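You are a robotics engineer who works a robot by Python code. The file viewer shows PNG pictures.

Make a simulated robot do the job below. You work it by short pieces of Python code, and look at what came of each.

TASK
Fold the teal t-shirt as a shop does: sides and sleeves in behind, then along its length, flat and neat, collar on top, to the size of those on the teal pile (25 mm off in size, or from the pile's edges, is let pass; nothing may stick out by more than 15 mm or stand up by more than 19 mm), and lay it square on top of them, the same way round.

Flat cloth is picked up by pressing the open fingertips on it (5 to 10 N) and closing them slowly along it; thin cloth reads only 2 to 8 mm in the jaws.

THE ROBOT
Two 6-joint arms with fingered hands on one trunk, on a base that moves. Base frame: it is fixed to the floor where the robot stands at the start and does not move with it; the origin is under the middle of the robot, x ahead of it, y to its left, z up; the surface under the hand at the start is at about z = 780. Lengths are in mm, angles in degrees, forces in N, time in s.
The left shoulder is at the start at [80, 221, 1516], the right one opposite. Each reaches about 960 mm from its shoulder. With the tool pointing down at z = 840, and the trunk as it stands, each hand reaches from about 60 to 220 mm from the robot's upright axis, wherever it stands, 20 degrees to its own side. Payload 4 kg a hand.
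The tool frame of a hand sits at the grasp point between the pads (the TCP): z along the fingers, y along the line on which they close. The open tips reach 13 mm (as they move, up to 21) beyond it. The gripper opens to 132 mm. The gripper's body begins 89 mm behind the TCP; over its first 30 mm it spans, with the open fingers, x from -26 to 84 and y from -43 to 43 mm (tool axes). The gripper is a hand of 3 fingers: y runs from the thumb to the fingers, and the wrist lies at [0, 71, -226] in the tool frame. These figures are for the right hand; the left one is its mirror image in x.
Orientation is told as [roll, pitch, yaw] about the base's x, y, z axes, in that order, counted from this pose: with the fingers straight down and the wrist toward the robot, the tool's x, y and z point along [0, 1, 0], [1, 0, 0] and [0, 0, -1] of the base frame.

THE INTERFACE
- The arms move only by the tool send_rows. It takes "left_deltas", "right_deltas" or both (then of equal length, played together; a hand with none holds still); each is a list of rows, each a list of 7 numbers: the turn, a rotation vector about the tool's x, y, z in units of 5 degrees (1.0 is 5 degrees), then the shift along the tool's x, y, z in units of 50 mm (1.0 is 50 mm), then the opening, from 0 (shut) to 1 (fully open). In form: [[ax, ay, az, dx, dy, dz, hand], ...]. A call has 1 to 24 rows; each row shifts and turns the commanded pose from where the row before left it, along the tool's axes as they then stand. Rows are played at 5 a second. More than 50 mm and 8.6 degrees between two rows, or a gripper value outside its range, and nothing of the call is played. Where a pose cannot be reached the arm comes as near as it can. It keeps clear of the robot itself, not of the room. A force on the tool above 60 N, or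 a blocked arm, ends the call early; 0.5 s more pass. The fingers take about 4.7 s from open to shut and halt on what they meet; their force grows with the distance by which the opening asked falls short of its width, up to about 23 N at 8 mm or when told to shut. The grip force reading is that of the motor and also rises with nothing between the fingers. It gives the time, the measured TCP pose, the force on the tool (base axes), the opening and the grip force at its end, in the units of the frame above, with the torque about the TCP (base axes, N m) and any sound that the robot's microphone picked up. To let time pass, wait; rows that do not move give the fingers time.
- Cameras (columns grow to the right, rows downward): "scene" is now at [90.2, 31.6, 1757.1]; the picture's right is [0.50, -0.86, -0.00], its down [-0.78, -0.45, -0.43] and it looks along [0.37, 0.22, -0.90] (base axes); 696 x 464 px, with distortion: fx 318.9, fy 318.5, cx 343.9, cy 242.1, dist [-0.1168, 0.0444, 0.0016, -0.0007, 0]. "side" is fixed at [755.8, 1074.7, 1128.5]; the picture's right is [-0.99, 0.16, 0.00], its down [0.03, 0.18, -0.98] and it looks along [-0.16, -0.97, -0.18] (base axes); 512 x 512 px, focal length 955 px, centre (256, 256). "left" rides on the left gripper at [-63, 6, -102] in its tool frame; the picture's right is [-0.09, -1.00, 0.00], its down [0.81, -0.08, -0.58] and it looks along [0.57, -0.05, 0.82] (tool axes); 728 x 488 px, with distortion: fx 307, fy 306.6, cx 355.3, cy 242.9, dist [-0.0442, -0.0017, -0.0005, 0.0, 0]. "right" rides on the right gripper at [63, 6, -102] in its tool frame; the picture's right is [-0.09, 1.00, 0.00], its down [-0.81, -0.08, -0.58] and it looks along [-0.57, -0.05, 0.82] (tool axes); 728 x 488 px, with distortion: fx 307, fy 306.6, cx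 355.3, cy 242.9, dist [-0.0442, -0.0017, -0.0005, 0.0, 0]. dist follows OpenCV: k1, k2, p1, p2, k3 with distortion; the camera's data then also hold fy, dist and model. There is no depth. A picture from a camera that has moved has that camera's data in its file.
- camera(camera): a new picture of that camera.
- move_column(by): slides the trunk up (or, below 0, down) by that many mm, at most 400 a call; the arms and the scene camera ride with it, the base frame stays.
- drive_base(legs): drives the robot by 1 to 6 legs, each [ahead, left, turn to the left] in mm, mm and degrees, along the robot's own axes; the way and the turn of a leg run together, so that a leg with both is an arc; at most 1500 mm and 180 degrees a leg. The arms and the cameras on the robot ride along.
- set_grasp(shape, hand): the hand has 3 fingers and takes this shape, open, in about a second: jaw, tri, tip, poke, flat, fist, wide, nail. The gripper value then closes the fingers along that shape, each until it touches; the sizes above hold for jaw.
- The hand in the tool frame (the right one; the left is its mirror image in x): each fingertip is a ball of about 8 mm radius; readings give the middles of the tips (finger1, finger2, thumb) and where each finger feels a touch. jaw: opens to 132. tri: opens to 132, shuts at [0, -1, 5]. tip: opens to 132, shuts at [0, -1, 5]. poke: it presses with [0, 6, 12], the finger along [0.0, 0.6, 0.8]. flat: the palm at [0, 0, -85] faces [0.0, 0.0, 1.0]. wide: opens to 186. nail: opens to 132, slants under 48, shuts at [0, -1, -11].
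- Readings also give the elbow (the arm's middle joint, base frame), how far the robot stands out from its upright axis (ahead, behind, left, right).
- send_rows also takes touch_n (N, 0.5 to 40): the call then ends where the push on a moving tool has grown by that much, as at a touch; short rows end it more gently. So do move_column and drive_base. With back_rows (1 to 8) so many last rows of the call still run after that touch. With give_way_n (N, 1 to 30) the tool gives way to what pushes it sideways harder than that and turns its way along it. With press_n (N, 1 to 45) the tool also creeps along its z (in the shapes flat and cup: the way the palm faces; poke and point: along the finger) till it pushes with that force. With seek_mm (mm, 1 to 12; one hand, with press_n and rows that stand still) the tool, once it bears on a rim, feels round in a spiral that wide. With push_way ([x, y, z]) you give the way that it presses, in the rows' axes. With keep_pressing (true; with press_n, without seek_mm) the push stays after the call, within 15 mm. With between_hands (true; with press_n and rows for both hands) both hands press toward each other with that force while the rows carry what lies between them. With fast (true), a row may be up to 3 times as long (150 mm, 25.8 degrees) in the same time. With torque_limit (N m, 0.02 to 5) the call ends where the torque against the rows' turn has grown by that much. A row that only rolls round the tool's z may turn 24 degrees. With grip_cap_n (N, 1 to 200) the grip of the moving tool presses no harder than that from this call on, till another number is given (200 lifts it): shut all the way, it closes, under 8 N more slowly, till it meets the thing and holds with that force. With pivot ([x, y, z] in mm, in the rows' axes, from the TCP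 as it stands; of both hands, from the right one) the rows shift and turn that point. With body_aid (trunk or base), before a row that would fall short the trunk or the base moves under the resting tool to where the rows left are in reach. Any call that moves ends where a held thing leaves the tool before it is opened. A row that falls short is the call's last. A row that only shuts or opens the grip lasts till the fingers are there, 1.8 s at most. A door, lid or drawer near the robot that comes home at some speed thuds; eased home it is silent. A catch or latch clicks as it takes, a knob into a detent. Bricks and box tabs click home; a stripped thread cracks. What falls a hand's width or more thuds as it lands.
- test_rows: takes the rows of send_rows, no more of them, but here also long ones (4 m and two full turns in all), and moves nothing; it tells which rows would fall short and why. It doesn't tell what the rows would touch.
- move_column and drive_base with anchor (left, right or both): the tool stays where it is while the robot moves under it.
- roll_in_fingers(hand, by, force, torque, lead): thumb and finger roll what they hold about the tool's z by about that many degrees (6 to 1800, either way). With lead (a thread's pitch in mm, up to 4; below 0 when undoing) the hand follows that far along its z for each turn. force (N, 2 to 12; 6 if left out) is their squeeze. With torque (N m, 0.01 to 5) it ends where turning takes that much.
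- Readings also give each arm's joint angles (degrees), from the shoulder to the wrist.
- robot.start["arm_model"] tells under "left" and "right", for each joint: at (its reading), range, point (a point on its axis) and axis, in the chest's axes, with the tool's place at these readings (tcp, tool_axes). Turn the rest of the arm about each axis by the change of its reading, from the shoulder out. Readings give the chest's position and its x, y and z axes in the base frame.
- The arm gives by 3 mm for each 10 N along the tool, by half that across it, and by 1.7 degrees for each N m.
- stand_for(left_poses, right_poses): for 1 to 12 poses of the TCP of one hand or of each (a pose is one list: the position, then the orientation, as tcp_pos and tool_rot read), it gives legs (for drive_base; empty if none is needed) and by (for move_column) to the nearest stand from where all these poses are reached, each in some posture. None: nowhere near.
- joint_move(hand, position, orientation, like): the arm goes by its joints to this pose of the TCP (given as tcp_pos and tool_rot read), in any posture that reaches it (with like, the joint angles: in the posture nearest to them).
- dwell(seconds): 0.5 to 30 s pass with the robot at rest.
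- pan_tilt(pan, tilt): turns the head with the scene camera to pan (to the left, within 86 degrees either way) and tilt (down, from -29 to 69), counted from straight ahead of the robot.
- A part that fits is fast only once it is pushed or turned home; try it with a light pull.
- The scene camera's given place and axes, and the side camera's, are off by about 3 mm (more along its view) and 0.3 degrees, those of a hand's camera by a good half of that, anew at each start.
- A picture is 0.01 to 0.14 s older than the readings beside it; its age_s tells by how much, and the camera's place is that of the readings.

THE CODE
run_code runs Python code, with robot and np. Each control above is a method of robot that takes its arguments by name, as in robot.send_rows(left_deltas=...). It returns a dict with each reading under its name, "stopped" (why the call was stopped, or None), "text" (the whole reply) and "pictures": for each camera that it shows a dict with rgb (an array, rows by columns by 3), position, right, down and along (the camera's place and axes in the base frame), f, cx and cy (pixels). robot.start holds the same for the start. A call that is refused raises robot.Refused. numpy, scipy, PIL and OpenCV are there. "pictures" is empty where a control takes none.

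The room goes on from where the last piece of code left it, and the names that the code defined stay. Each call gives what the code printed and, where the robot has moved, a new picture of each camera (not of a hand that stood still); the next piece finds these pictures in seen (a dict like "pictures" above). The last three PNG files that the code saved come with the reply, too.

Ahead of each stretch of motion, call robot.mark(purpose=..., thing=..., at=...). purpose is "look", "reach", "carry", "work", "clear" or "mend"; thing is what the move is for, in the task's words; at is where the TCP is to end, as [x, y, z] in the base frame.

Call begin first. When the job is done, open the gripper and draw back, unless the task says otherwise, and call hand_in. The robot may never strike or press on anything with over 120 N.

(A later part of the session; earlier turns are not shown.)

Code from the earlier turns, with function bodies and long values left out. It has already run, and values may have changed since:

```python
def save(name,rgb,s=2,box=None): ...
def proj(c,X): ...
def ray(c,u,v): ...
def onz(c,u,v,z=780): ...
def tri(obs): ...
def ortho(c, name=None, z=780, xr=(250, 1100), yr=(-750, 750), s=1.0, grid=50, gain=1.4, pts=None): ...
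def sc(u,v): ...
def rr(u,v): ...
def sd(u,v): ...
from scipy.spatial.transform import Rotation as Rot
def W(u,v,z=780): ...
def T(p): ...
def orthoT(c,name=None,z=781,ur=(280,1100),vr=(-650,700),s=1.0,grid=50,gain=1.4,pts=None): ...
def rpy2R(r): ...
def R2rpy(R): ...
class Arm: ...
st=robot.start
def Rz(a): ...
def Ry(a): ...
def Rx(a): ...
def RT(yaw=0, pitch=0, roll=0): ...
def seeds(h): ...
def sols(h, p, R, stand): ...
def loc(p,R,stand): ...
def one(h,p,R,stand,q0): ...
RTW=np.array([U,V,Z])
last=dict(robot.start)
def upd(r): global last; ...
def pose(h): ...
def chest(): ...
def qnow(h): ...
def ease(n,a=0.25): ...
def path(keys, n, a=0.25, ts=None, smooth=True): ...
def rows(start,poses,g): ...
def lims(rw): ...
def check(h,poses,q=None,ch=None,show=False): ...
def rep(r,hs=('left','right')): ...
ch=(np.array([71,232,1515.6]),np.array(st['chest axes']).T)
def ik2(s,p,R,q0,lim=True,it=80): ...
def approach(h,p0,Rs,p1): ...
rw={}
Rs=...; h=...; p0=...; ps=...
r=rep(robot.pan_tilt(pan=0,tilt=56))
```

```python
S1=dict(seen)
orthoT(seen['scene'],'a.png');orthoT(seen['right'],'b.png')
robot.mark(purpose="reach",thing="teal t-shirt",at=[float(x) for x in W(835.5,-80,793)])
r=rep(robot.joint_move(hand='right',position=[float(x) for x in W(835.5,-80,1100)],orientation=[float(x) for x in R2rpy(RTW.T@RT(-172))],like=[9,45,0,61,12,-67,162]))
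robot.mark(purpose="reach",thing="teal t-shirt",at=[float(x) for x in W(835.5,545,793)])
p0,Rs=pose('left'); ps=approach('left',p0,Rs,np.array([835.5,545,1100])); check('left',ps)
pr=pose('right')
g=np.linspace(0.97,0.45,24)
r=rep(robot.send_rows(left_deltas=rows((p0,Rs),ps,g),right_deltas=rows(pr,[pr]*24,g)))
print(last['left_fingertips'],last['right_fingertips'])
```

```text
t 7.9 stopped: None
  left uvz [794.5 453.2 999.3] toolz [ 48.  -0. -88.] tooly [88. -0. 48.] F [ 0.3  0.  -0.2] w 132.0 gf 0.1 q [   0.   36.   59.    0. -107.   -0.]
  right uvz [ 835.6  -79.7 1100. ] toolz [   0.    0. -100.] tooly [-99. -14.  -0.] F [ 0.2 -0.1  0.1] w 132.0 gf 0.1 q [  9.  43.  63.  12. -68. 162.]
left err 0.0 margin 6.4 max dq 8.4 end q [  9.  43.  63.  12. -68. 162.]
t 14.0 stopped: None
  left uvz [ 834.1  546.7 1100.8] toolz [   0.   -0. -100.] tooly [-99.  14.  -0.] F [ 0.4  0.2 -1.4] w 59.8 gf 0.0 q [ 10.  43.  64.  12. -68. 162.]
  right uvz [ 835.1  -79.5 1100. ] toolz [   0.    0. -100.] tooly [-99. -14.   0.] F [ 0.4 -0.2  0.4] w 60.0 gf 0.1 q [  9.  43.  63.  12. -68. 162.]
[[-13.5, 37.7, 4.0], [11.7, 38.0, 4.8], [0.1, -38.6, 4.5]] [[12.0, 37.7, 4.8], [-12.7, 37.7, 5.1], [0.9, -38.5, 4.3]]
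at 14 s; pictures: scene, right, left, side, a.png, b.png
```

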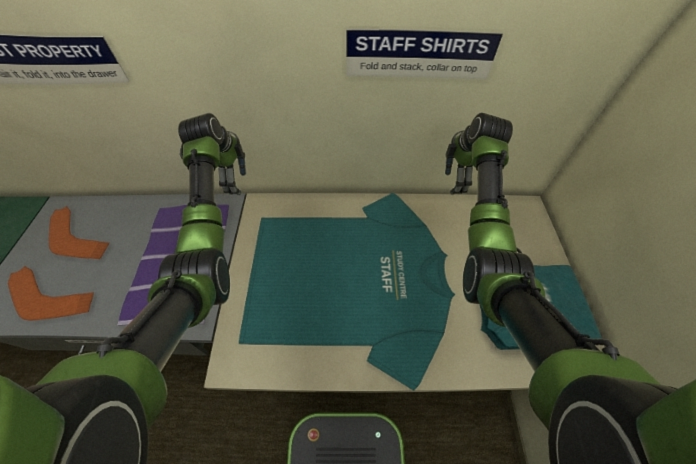

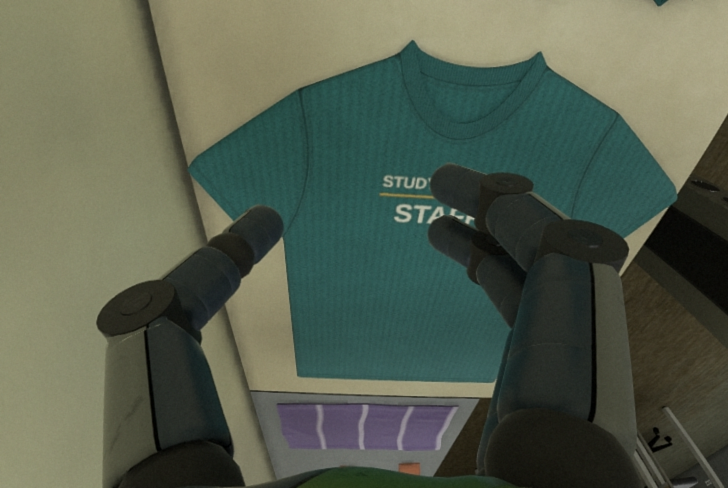

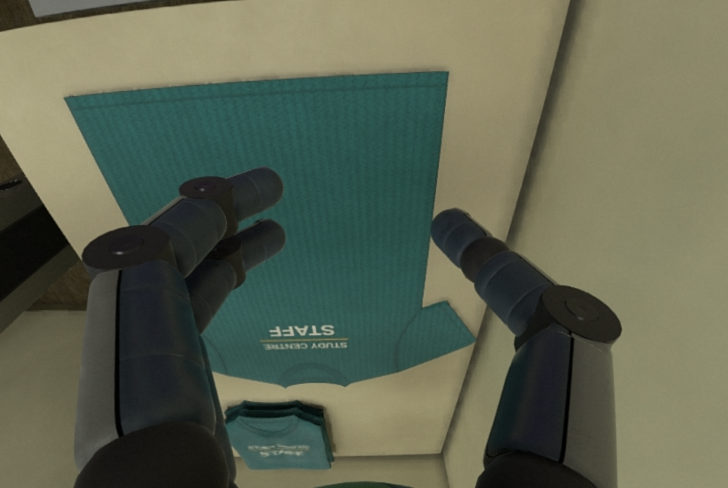

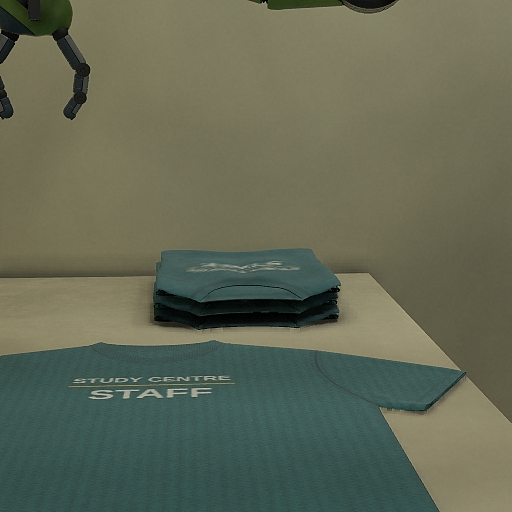

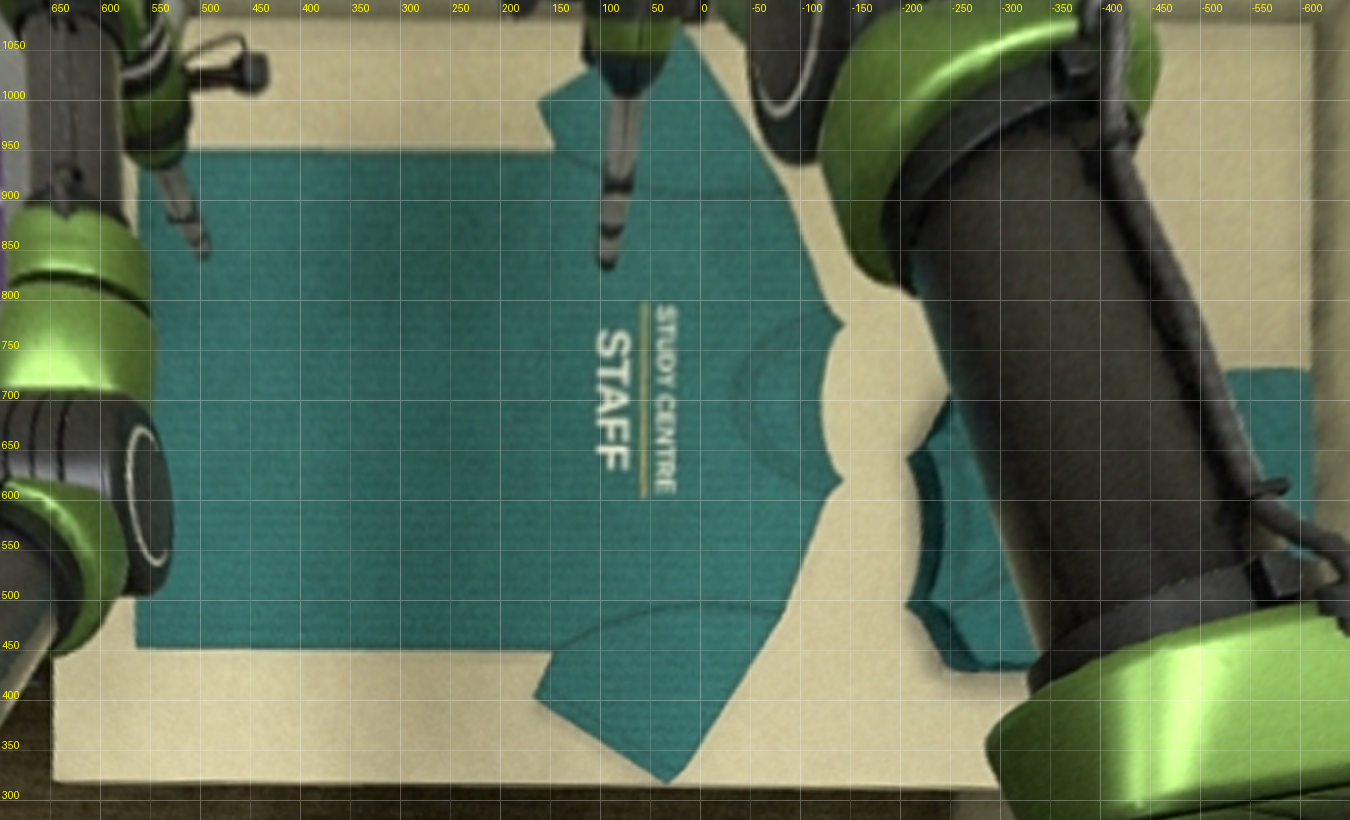

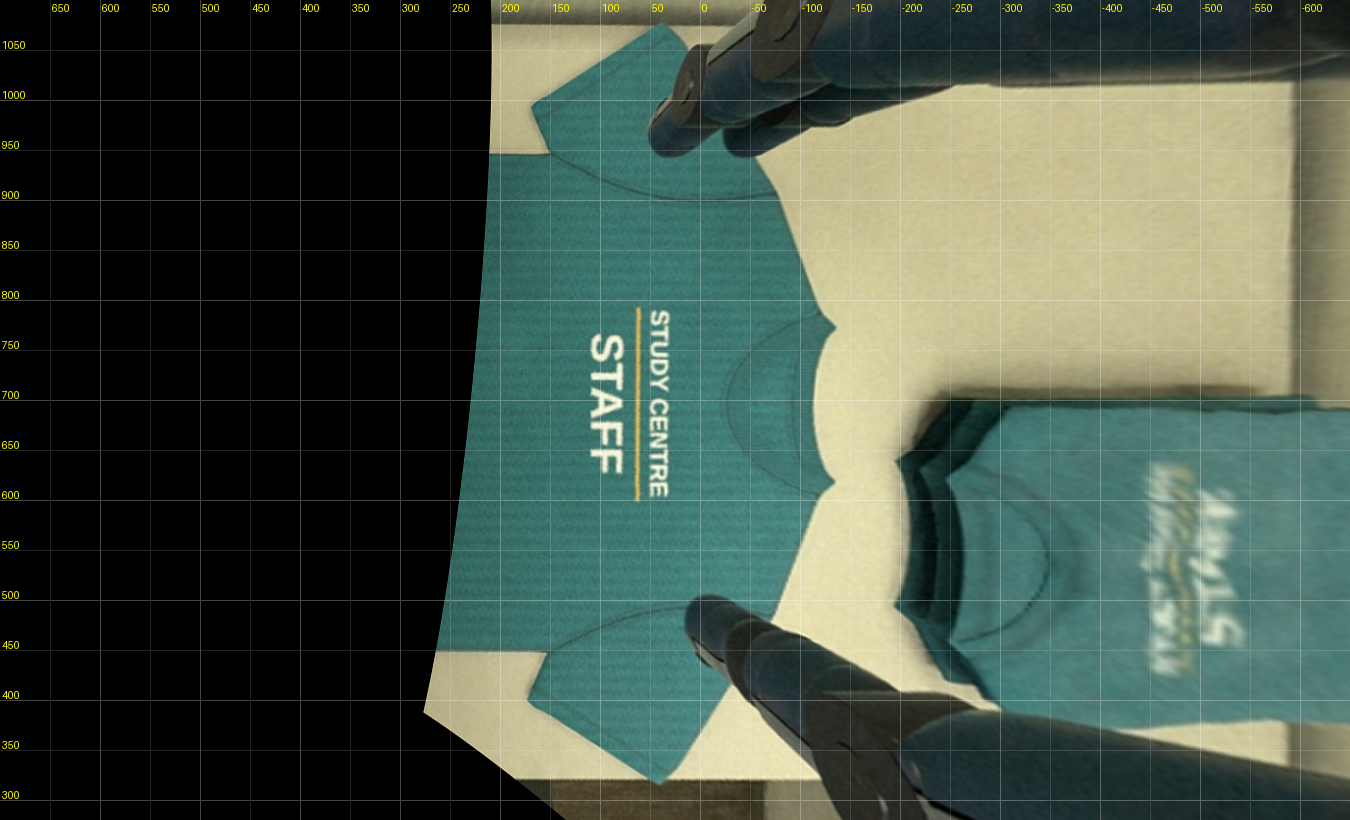

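```python
S2=dict(seen)
robot.mark(purpose="reach",thing="teal t-shirt",at=[float(x) for x in W(835.5,-80,793)])
r=rep(robot.move_column(by=-245)); print(chest()[0])
def tips(h):
    p,R=pose(h); return [p+R@np.array(t) for t in last[h+'_fingertips']]
def cam(n): 
    r=robot.camera(camera=n); return r['pictures'][n]
cl,cr=cam('left'),cam('right')
orthoT(cr,'a.png',ur=(600,1080),vr=(-200,250),s=2,pts=[[t] for t in tips('right')])
orthoT(cl,'b.png',ur=(600,1080),vr=(250,700),s=2,pts=[[t] for t in tips('left')])
orthoT(S2['right'],'c.png')
```

```text
t 17.7 stopped: None
  left uvz [833.5 546.3 857.1] toolz [   0.   -0. -100.] tooly [-99.  14.  -0.] F [ 0.8  0.4 -0.9] w 59.8 gf 0.1 q [ 10.  43.  64.  12. -68. 162.]
  right uvz [834.9 -79.6 855.9] toolz [   0.    0. -100.] tooly [-99. -14.  -0.] F [-0.1  0.1  0.3] w 60.0 gf 0.1 q [  9.  43.  63.  12. -68. 162.]
[  70.8  234.1 1270.2]
at 18 s; pictures: scene, right, left, side, a.png, b.png, c.png
```

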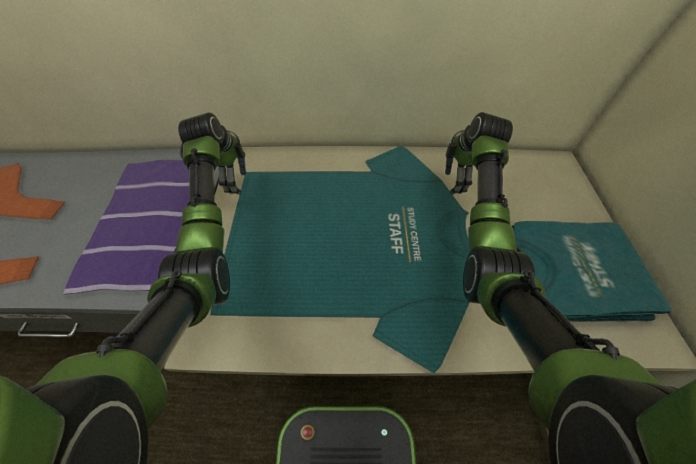

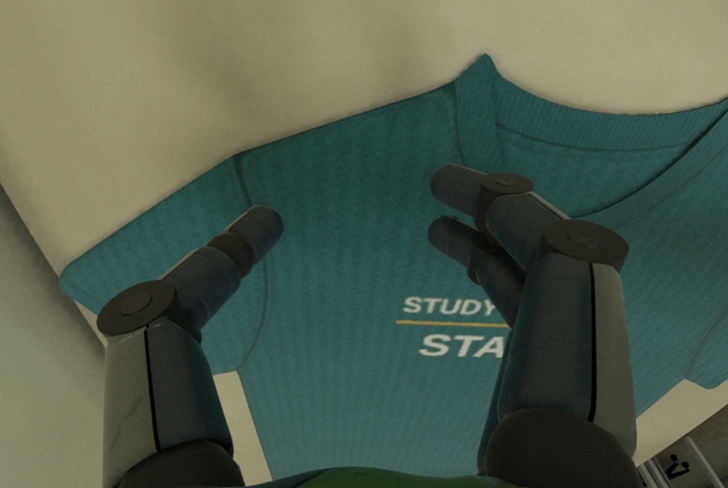

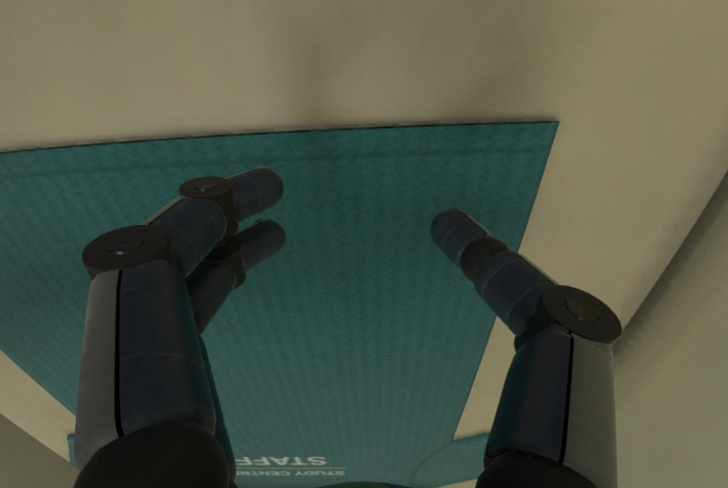

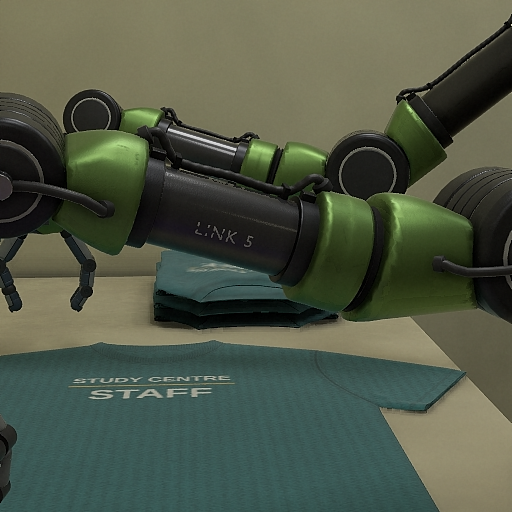

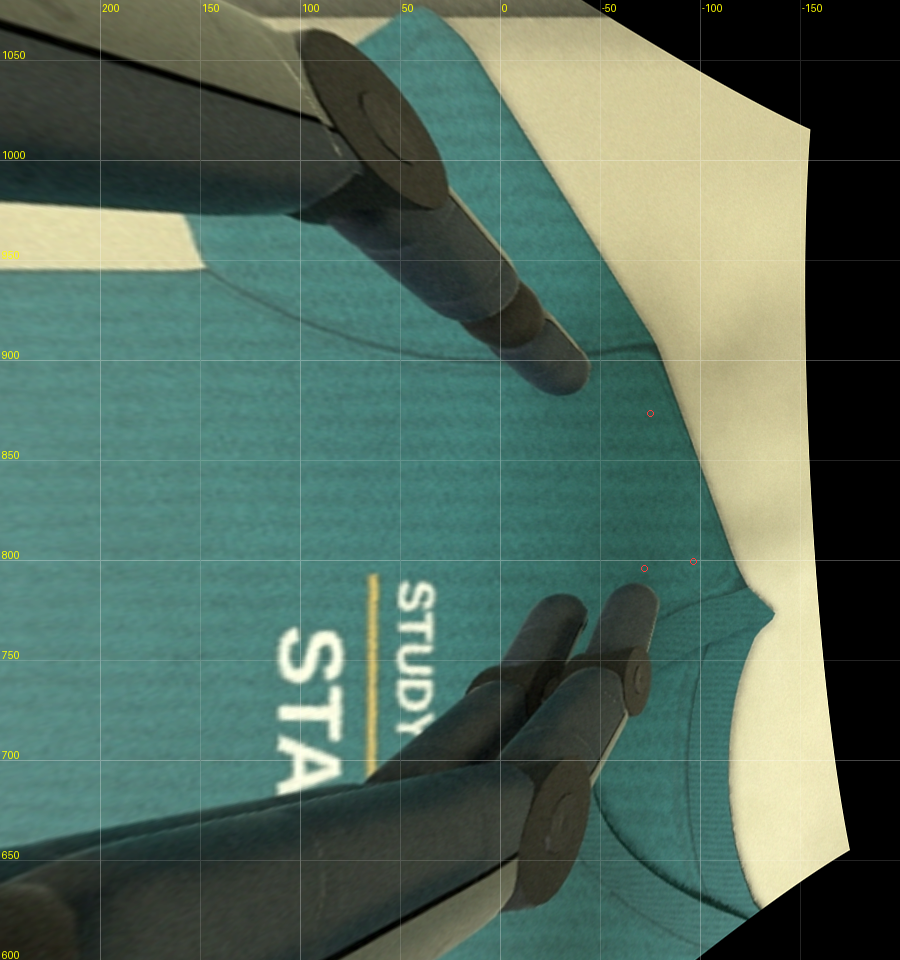

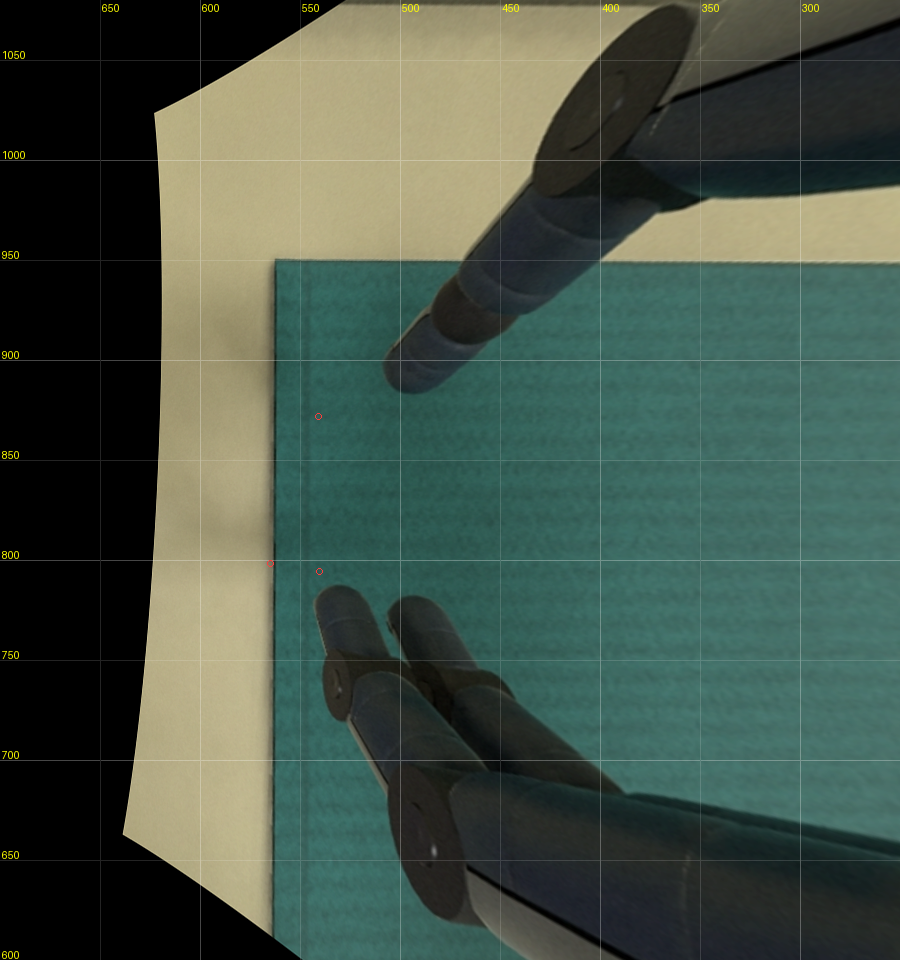

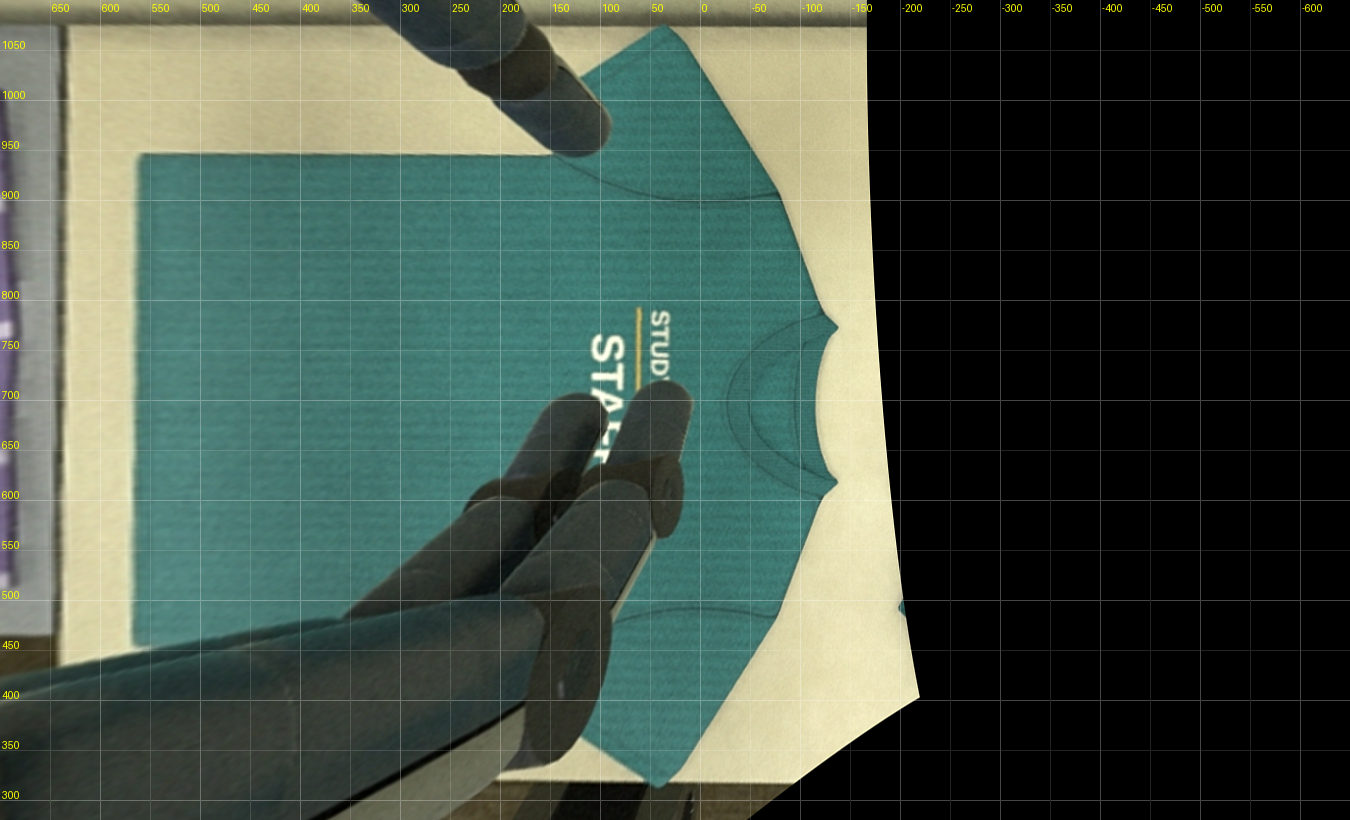

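```python
def move(L=None,R=None,n=10,gl=None,gr=None,a=0.3,chk=True,dry=False,**kw):
    args={}
    for h,keys,g in(('left',L,gl),('right',R,gr)):
        if keys is None: continue
        s0=pose(h); ps=path([s0]+list(keys),n,a=a)
        if chk: check(h,ps)
        rw=rows(s0,ps,g); print('  lims',lims(rw)); args[h+'_deltas']=rw
    if dry: print(robot.test_rows(**args)['text']); return
    return rep(robot.send_rows(**args,**kw))
robot.mark(purpose="reach",thing="teal t-shirt",at=[float(x) for x in W(833.5,-78,794)])
move(L=[((838,535,799),RT(172))],R=[((833.5,-78,799),RT(-172))],n=6,gl=.45,gr=.45)
def still(gs): return [[0,0,0,0,0,0,float(g)] for g in gs]
r=rep(robot.send_rows(left_deltas=still([.45]*5),right_deltas=still([.45]*5),press_n=7))
print(r['text'][:1500])
```

```text
left err 0.0 margin 10.2 max dq 2.0 end q [  8.  43.  55.  12. -59. 161.]
  lims (np.float64(0.1), np.float64(12.6))
right err 0.0 margin 10.4 max dq 1.7 end q [  9.  42.  56.  13. -60. 160.]
  lims (np.float64(0.0), np.float64(12.1))
t 19.6 stopped: None
  left uvz [838.1 535.4 798.4] toolz [  -0.    1. -100.] tooly [-99.  13.   0.] F [ 1.1  0.6 -1.1] w 59.8 gf 0.1 q [  8.  42.  55.  12. -59. 162.]
  right uvz [833.4 -77.6 797.8] toolz [  -0.   -0. -100.] tooly [-99. -13.   0.] F [-0.2  0.1  0.3] w 60.0 gf 0.1 q [  9.  42.  56.  13. -60. 160.]
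t 21.2 stopped: None
  left uvz [838.4 535.4 796.1] toolz [  -0.    1. -100.] tooly [-99.  13.   0.] F [-0.   0.4  8.8] w 58.8 gf 0.1 q [  8.  43.  54.  12. -58. 162.]
  right uvz [833.3 -77.9 795.8] toolz [  -1.   -0. -100.] tooly [-99. -13.   1.] F [-1.2  0.5  6.5] w 59.8 gf 0.0 q [  9.  42.  55.  12. -59. 160.]
clock: 21.2
left_tcp_pos: [882.3, 459.5, 796.1]
left_tool_rot: [-0.3, -0.1, 167.3]
left_force: [0.0, 0.4, 8.8]
left_mean force: [0.08, 0.3, 5.64]
left_ft_torque: [-0.06, 0.31, -0.01]
left_gripper_width: 58.8
left_gripper_force: 0.1
left_shape: jaw
left_fingertips: [[-13.5, 37.7, 4.0], [11.7, 38.0, 4.8], [-0.6, -37.6, 4.8]]
left_joint angles: [8.2, 42.8, 0.0, 53.9, 11.5, -58.2, 161.5]
left_elbow: [468.0, 455.0, 1021.0]
right_tcp_pos: [823.2, -150.9, 795.8]
right_tool_rot: [0.0, -0.3, -177.4]
right_force: [-1.2, 0.6, 6.5]
right_mean force: [-0.83, 0.51, 5.15]
right_ft_torque: [0.03, 0.22, -0.01]
right_gripper_width: 59.8
right_gripper_force: 0.0
right_shape: jaw
right_fingertips: [[12.0, 37.7, 4.8], [-12.7, 37.7, 5.1], [0.9, -38.5, 4.3]]
right_joint angles: [9.1, 42.4, 0.0, 54.6, 12.5, -59.0, 160.4]
right_elbow: [418.0, -69.0, 1019.0]
left joints allow a turn about the tool's z of: [50.0, 0.0]
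right joints allow a turn about the tool's z of: [10.0, -50.0]
trunk travel left (down, up): [-523.0, 317.0]
robot x, y, heading: [87.2, 225.0, -5.3]
stands out: [840.0, 290.0, 390.0, 400.0]
chest position: [88.6, 227.0, 1270.2]
chest axes: [[0.996, -0.0897, -0.0017], [0.0897, 0.996, 0.0001], [0.0017, -0.0003, 1.0]]
head pan, tilt: [0.1, 56.0]
at 21 s; pictures: scene, right, left, side
```

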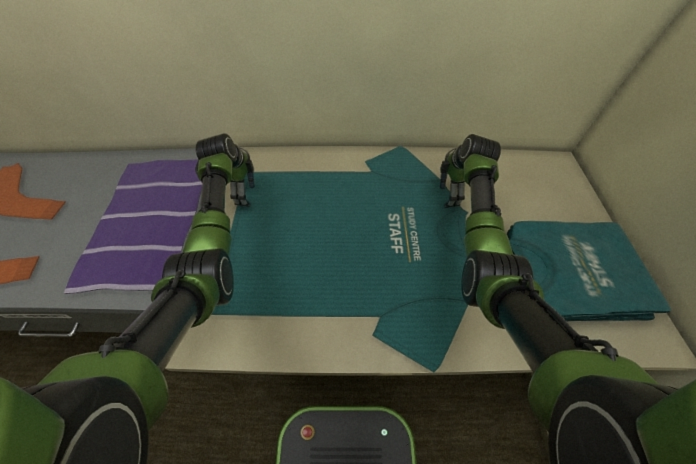

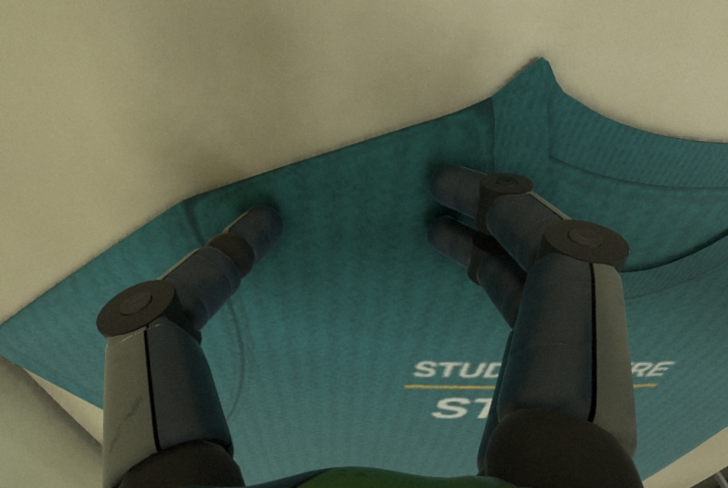

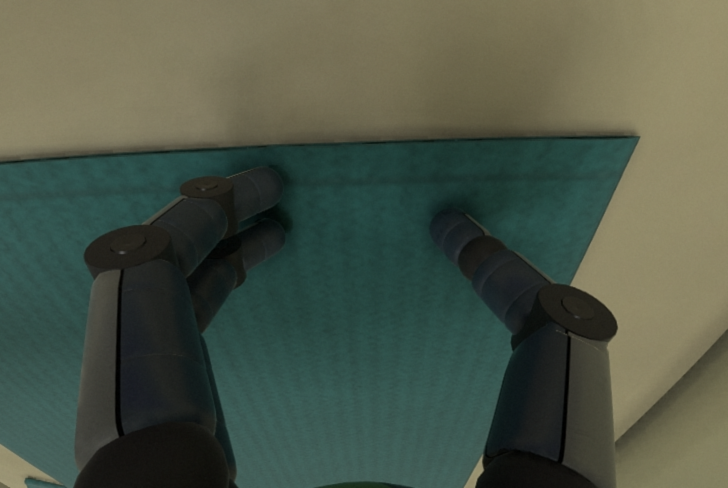

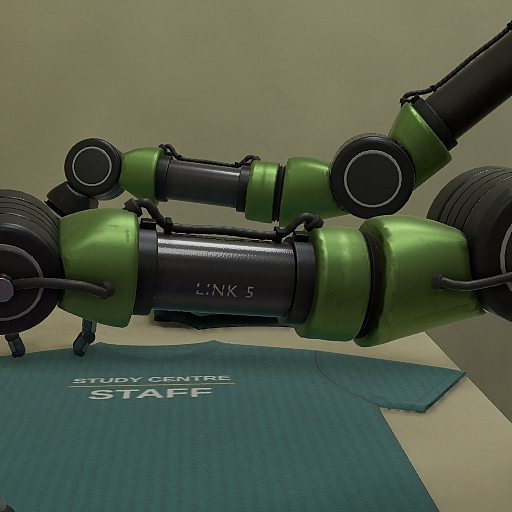

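```python
def load(h):
    p,R=pose(h); F=RTW@np.array(last[h+'_force']); Tq=RTW@np.array(last[h+'_ft_torque'])*1000
    f=R.T@F; t=R.T@Tq; print(h,'F tool',f,'T tool',t,'load at tool y',round(t[0]/f[2],1),'x',round(-t[1]/f[2],1))
load('left');load('right')
rw=[[-0.14,0,0,0,0,0,.45]]+still([.45]*3)
r=rep(robot.send_rows(left_deltas=rw,right_deltas=rw,press_n=8)); load('left');load('right')
print([k for k in r if 'touch' in k], last['left_fingertips'],last['right_fingertips'])
```

```text
left F tool [-0.4  0.1 -8.8] T tool [-289.2  126.7   11.7] load at tool y 32.9 x 14.4
right F tool [-0.7  1.2 -6.5] T tool [-218.4  -40.     9.8] load at tool y 33.6 x -6.2
t 22.7 stopped: None
  left uvz [838.6 535.4 796. ] toolz [  -1.    1. -100.] tooly [-99.  13.   1.] F [-0.3  0.3  6.6] w 58.8 gf 0.1 q [  8.  43.  53.  11. -58. 162.]
  right uvz [834.1 -77.9 796.1] toolz [  -1.    0. -100.] tooly [-99. -13.   1.] F [-1.8  0.1  8.1] w 58.3 gf 0.1 q [  9.  43.  54.  12. -59. 160.]
left F tool [-0.3  0.4 -6.6] T tool [-112.4  138.1    1.8] load at tool y 17.0 x 20.9
right F tool [-0.4  1.9 -8.1] T tool [-126.7  -75.7  -10.7] load at tool y 15.7 x -9.4
[] [[-12.1, 36.7, 4.9], [11.7, 38.0, 4.8], [0.1, -39.6, 3.9]] [[12.4, 38.2, 5.9], [-12.0, 38.2, 5.4], [0.1, -38.3, 3.4]]
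at 23 s; pictures: scene, side
```

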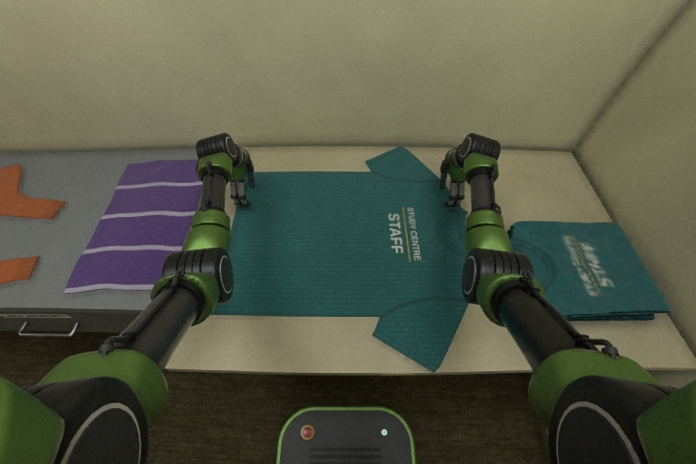

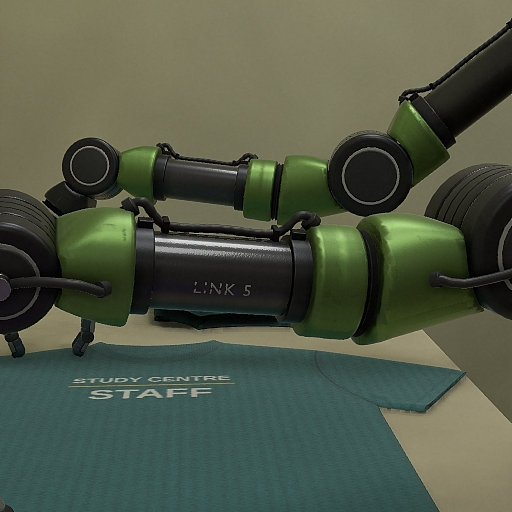

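```python
robot.mark(purpose="work",thing="teal t-shirt",at=[float(x) for x in W(833.5,-78,796)])
rw=still(list(np.linspace(.425,0,16))+[0,0]); rw[0][0]=-0.06
r=rep(robot.send_rows(left_deltas=rw,right_deltas=rw,press_n=8)); load('left');load('right')
print(r['text'][:1200])
```

```text
t 30.4 stopped: None
  left uvz [838.7 535.3 792.8] toolz [  -1.    1. -100.] tooly [-99.  13.   1.] F [-0.2  0.4  7.5] w 10.3 gf 23.1 q [  8.  44.  52.  12. -58. 161.]
  right uvz [833.9 -78.1 793.7] toolz [  -2.    0. -100.] tooly [-99. -13.   2.] F [-0.6  0.8  7.3] w 11.0 gf 22.6 q [  9.  43.  53.  12. -59. 160.]
left F tool [-0.4  0.4 -7.5] T tool [-110.3  148.1  -17.4] load at tool y 14.7 x 19.8
right F tool [-0.8  0.6 -7.3] T tool [-98.5 -34.5  -0.3] load at tool y 13.5 x -4.7
clock: 30.4
left_tcp_pos: [882.6, 459.4, 792.8]
left_tool_rot: [-0.3, -0.8, 167.3]
left_force: [-0.2, 0.4, 7.5]
left_mean force: [0.41, 0.5, 7.39]
left_ft_torque: [-0.12, 0.14, 0.02]
left_gripper_width: 10.3
left_gripper_force: 23.1
left_shape: jaw
left_fingertips: [[-12.5, 8.3, 2.6], [11.7, 8.4, 2.6], [-0.7, -5.9, 0.8]]
left_joint angles: [8.2, 43.5, 0.0, 52.3, 11.5, -58.0, 161.4]
left_elbow: [471.0, 455.0, 1024.0]
right_tcp_pos: [823.8, -151.2, 793.7]
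right_tool_rot: [-0.2, -1.1, -177.4]
right_force: [-0.5, 0.8, 7.3]
right_mean force: [-0.63, 0.13, 7.51]
right_ft_torque: [0.03, 0.1, 0.0]
right_gripper_width: 11.0
right_gripper_force: 22.6
right_shape: jaw
right_fingertips: [[11.7, 9.8, 3.4], [-12.1, 9.9, 2.8], [-0.2, -9.1, 0.7]]
right_joint angles: [9.1, 43.2, 0.0, 52.9, 12.4, -59.0, 160.4]
right_elbow: [422.0, -70.0, 1023.0]
left joints allow a turn about the tool's z of: [50.0, 0.0]
right joints allow a turn about the tool's z of: [10.0, -50.0]
trunk travel left (down, up): [-523.0, 317.0]
robot x, y, heading: [87.2, 225.0, -5.3]
stands out: [830.0, 290.0, 390.0, 400.0]
chest position: [88.7, 227.1, 1270.2]
chest axes: [[0.996, -0.0897, -0.0018], [0.0897, 0.996, 0.0001], [0.001
at 30 s; pictures: scene, right, left, side
```

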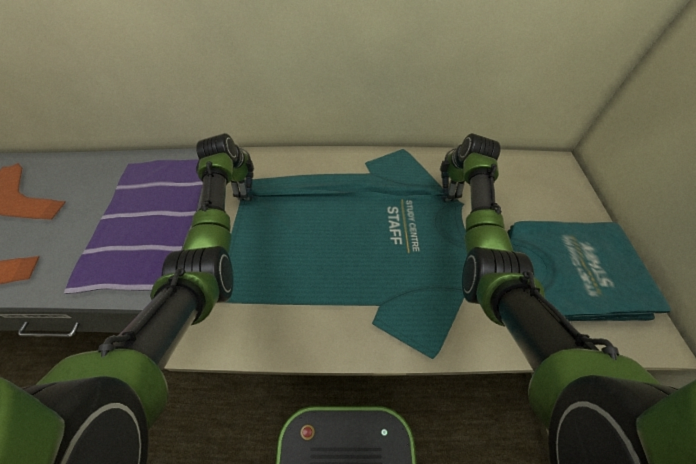

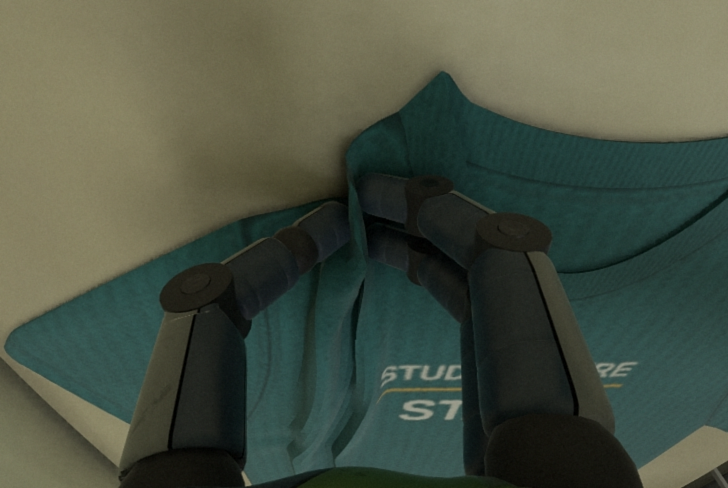

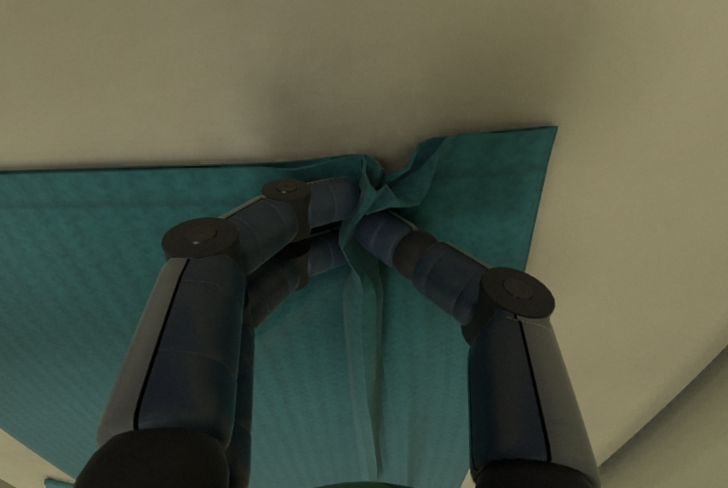

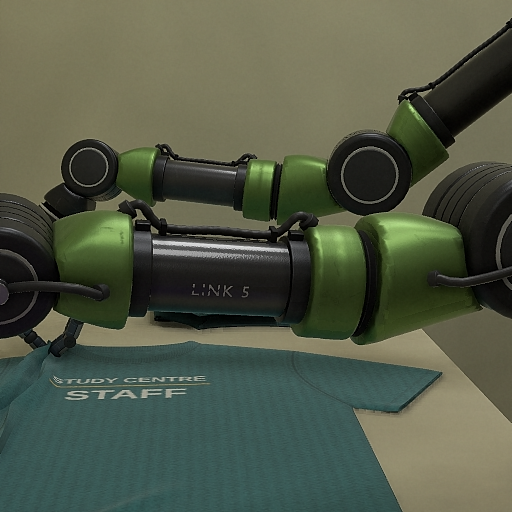

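```python
S3=dict(seen)
orthoT(seen['scene'],'a.png',vr=(-250,700),s=1.4)
def br(c,g=1.8): return np.clip(c['rgb']*g,0,255).astype(np.uint8)
save('b.png',br(seen['left']),4,(230,90,580,330)); save('c.png',br(seen['right']),4,(200,60,550,330))
print('left hem corner',T(onz(seen['left'],557,126,782)))
```

```text
left hem corner [912.7 567.6 782. ]
at 30 s; pictures: a.png, b.png, c.png
```

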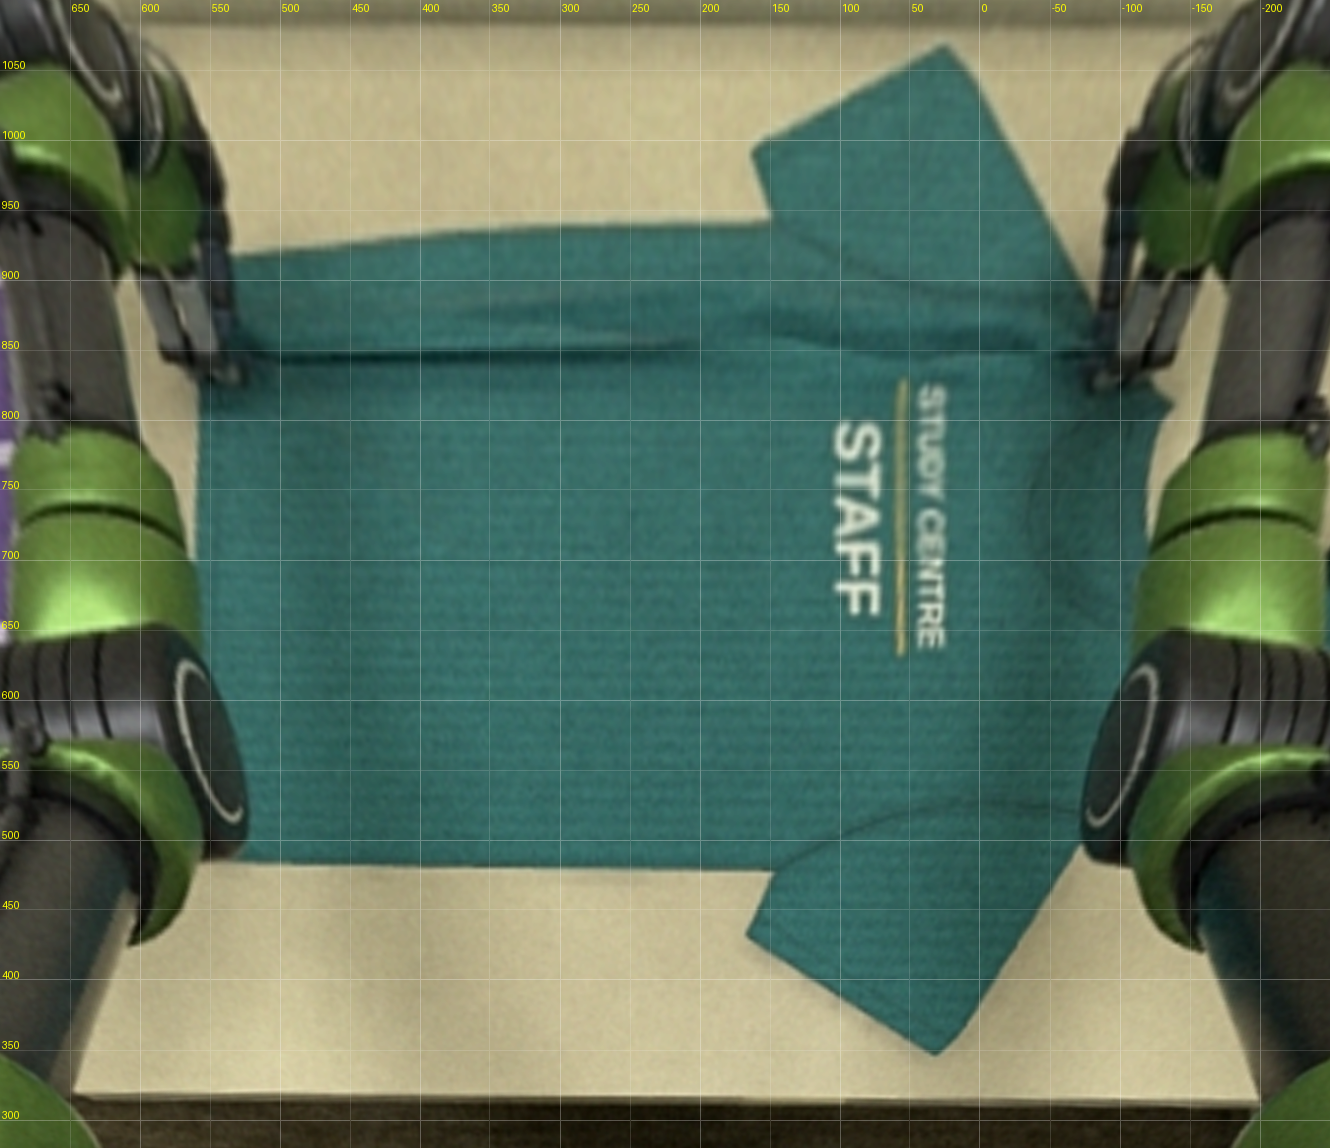

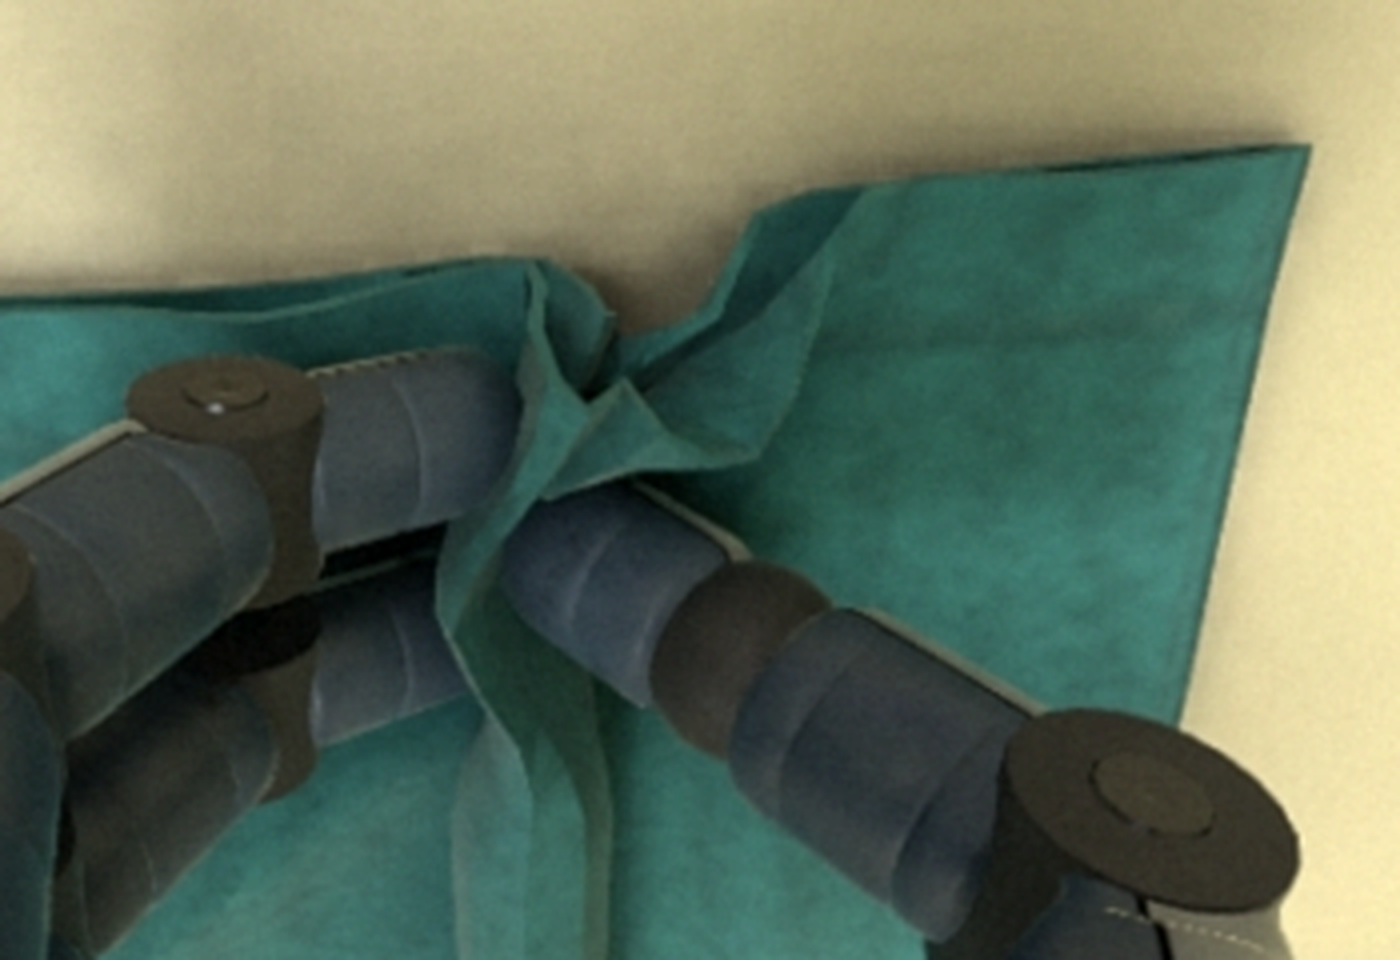

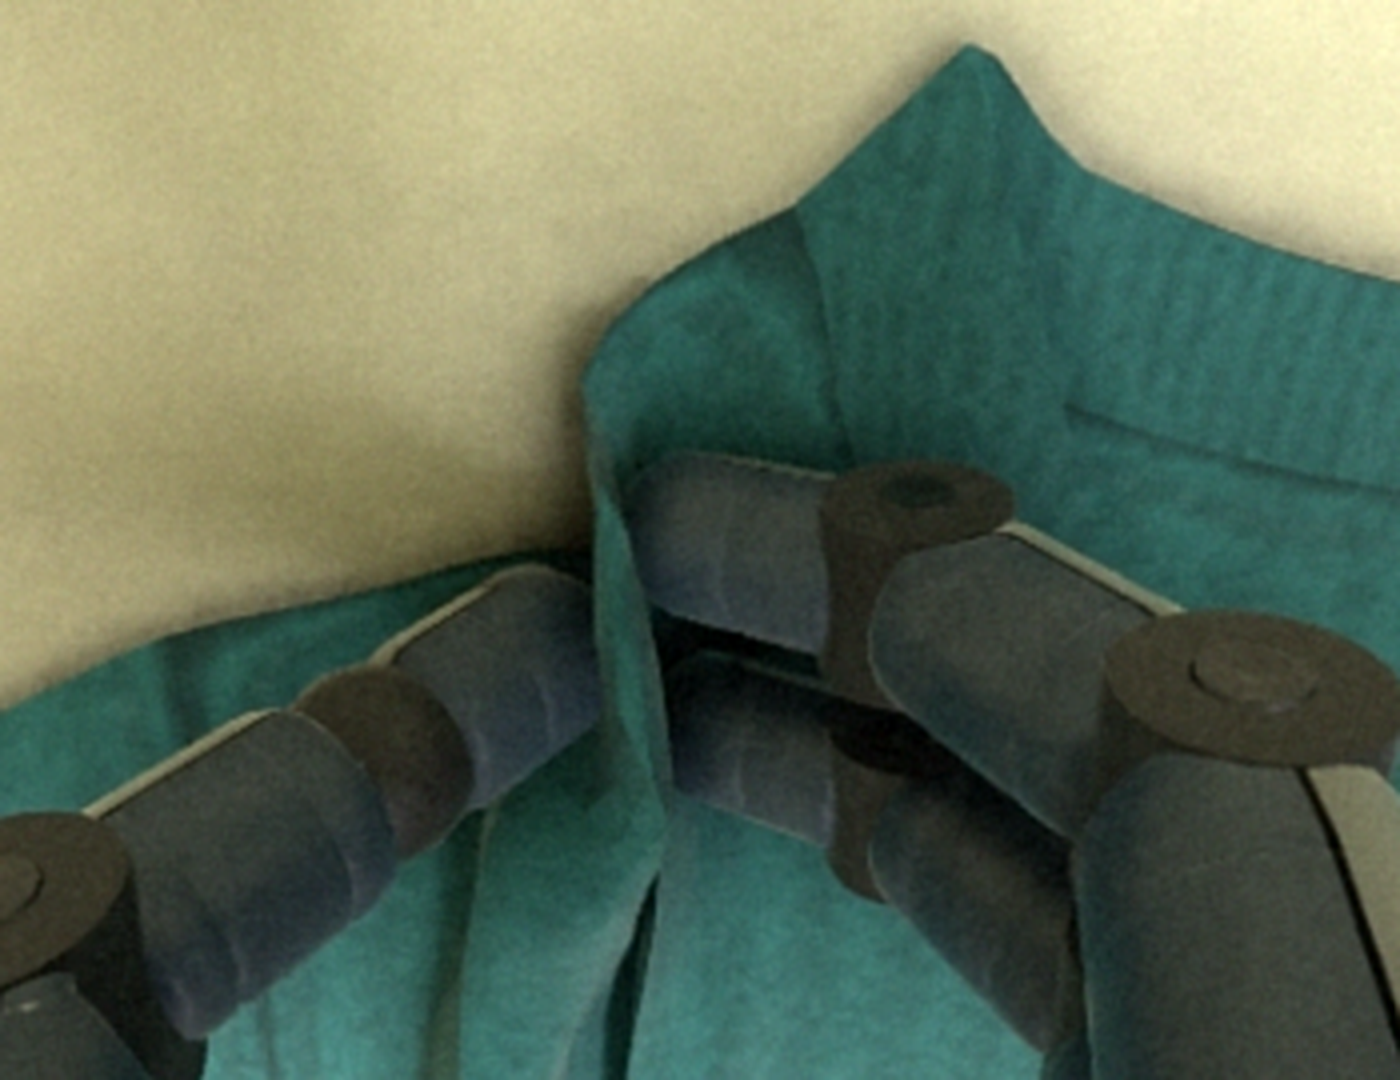

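```python
robot.mark(purpose="work",thing="teal t-shirt",at=[float(x) for x in W(875,-80,1050)])
move(L=[((842,536,880),RT(171,-5)),((875,537,1050),RT(168,-23))],R=[((838,-79,880),RT(-171,-5)),((872,-80,1050),RT(-168,-23))],n=14,gl=0,gr=0)
load('left');load('right')
```

```text
left err 0.0 margin 10.3 max dq 4.1 end q [ 10.  47.  84.  17. -70. 160.]
  lims (np.float64(2.5), np.float64(23.9))
right err 0.0 margin 11.2 max dq 4.1 end q [ 10.  47.  84.  18. -70. 159.]
  lims (np.float64(2.5), np.float64(23.8))
t 33.8 stopped: None
  left uvz [ 875.6  536.8 1043.9] toolz [ 39.  -0. -92.] tooly [-90.  21. -38.] F [ 1.3 -0.6 -2.7] w 10.1 gf 23.1 q [ 10.  46.  84.  18. -70. 160.]
  right uvz [ 871.8  -78.2 1044.3] toolz [ 39.   0. -92.] tooly [-90. -21. -38.] F [-0.5  1.3 -0.2] w 10.3 gf 23.2 q [ 10.  46.  85.  18. -70. 159.]
left F tool [ 0.5 -0.2  3. ] T tool [ 20.8 -37.6 -18.8] load at tool y 7.0 x 12.6
right F tool [-1.3  0.3 -0. ] T tool [19.6 79.4  1.6] load at tool y -1336.4 x 5404.5
at 34 s; pictures: scene, right, left, side
```

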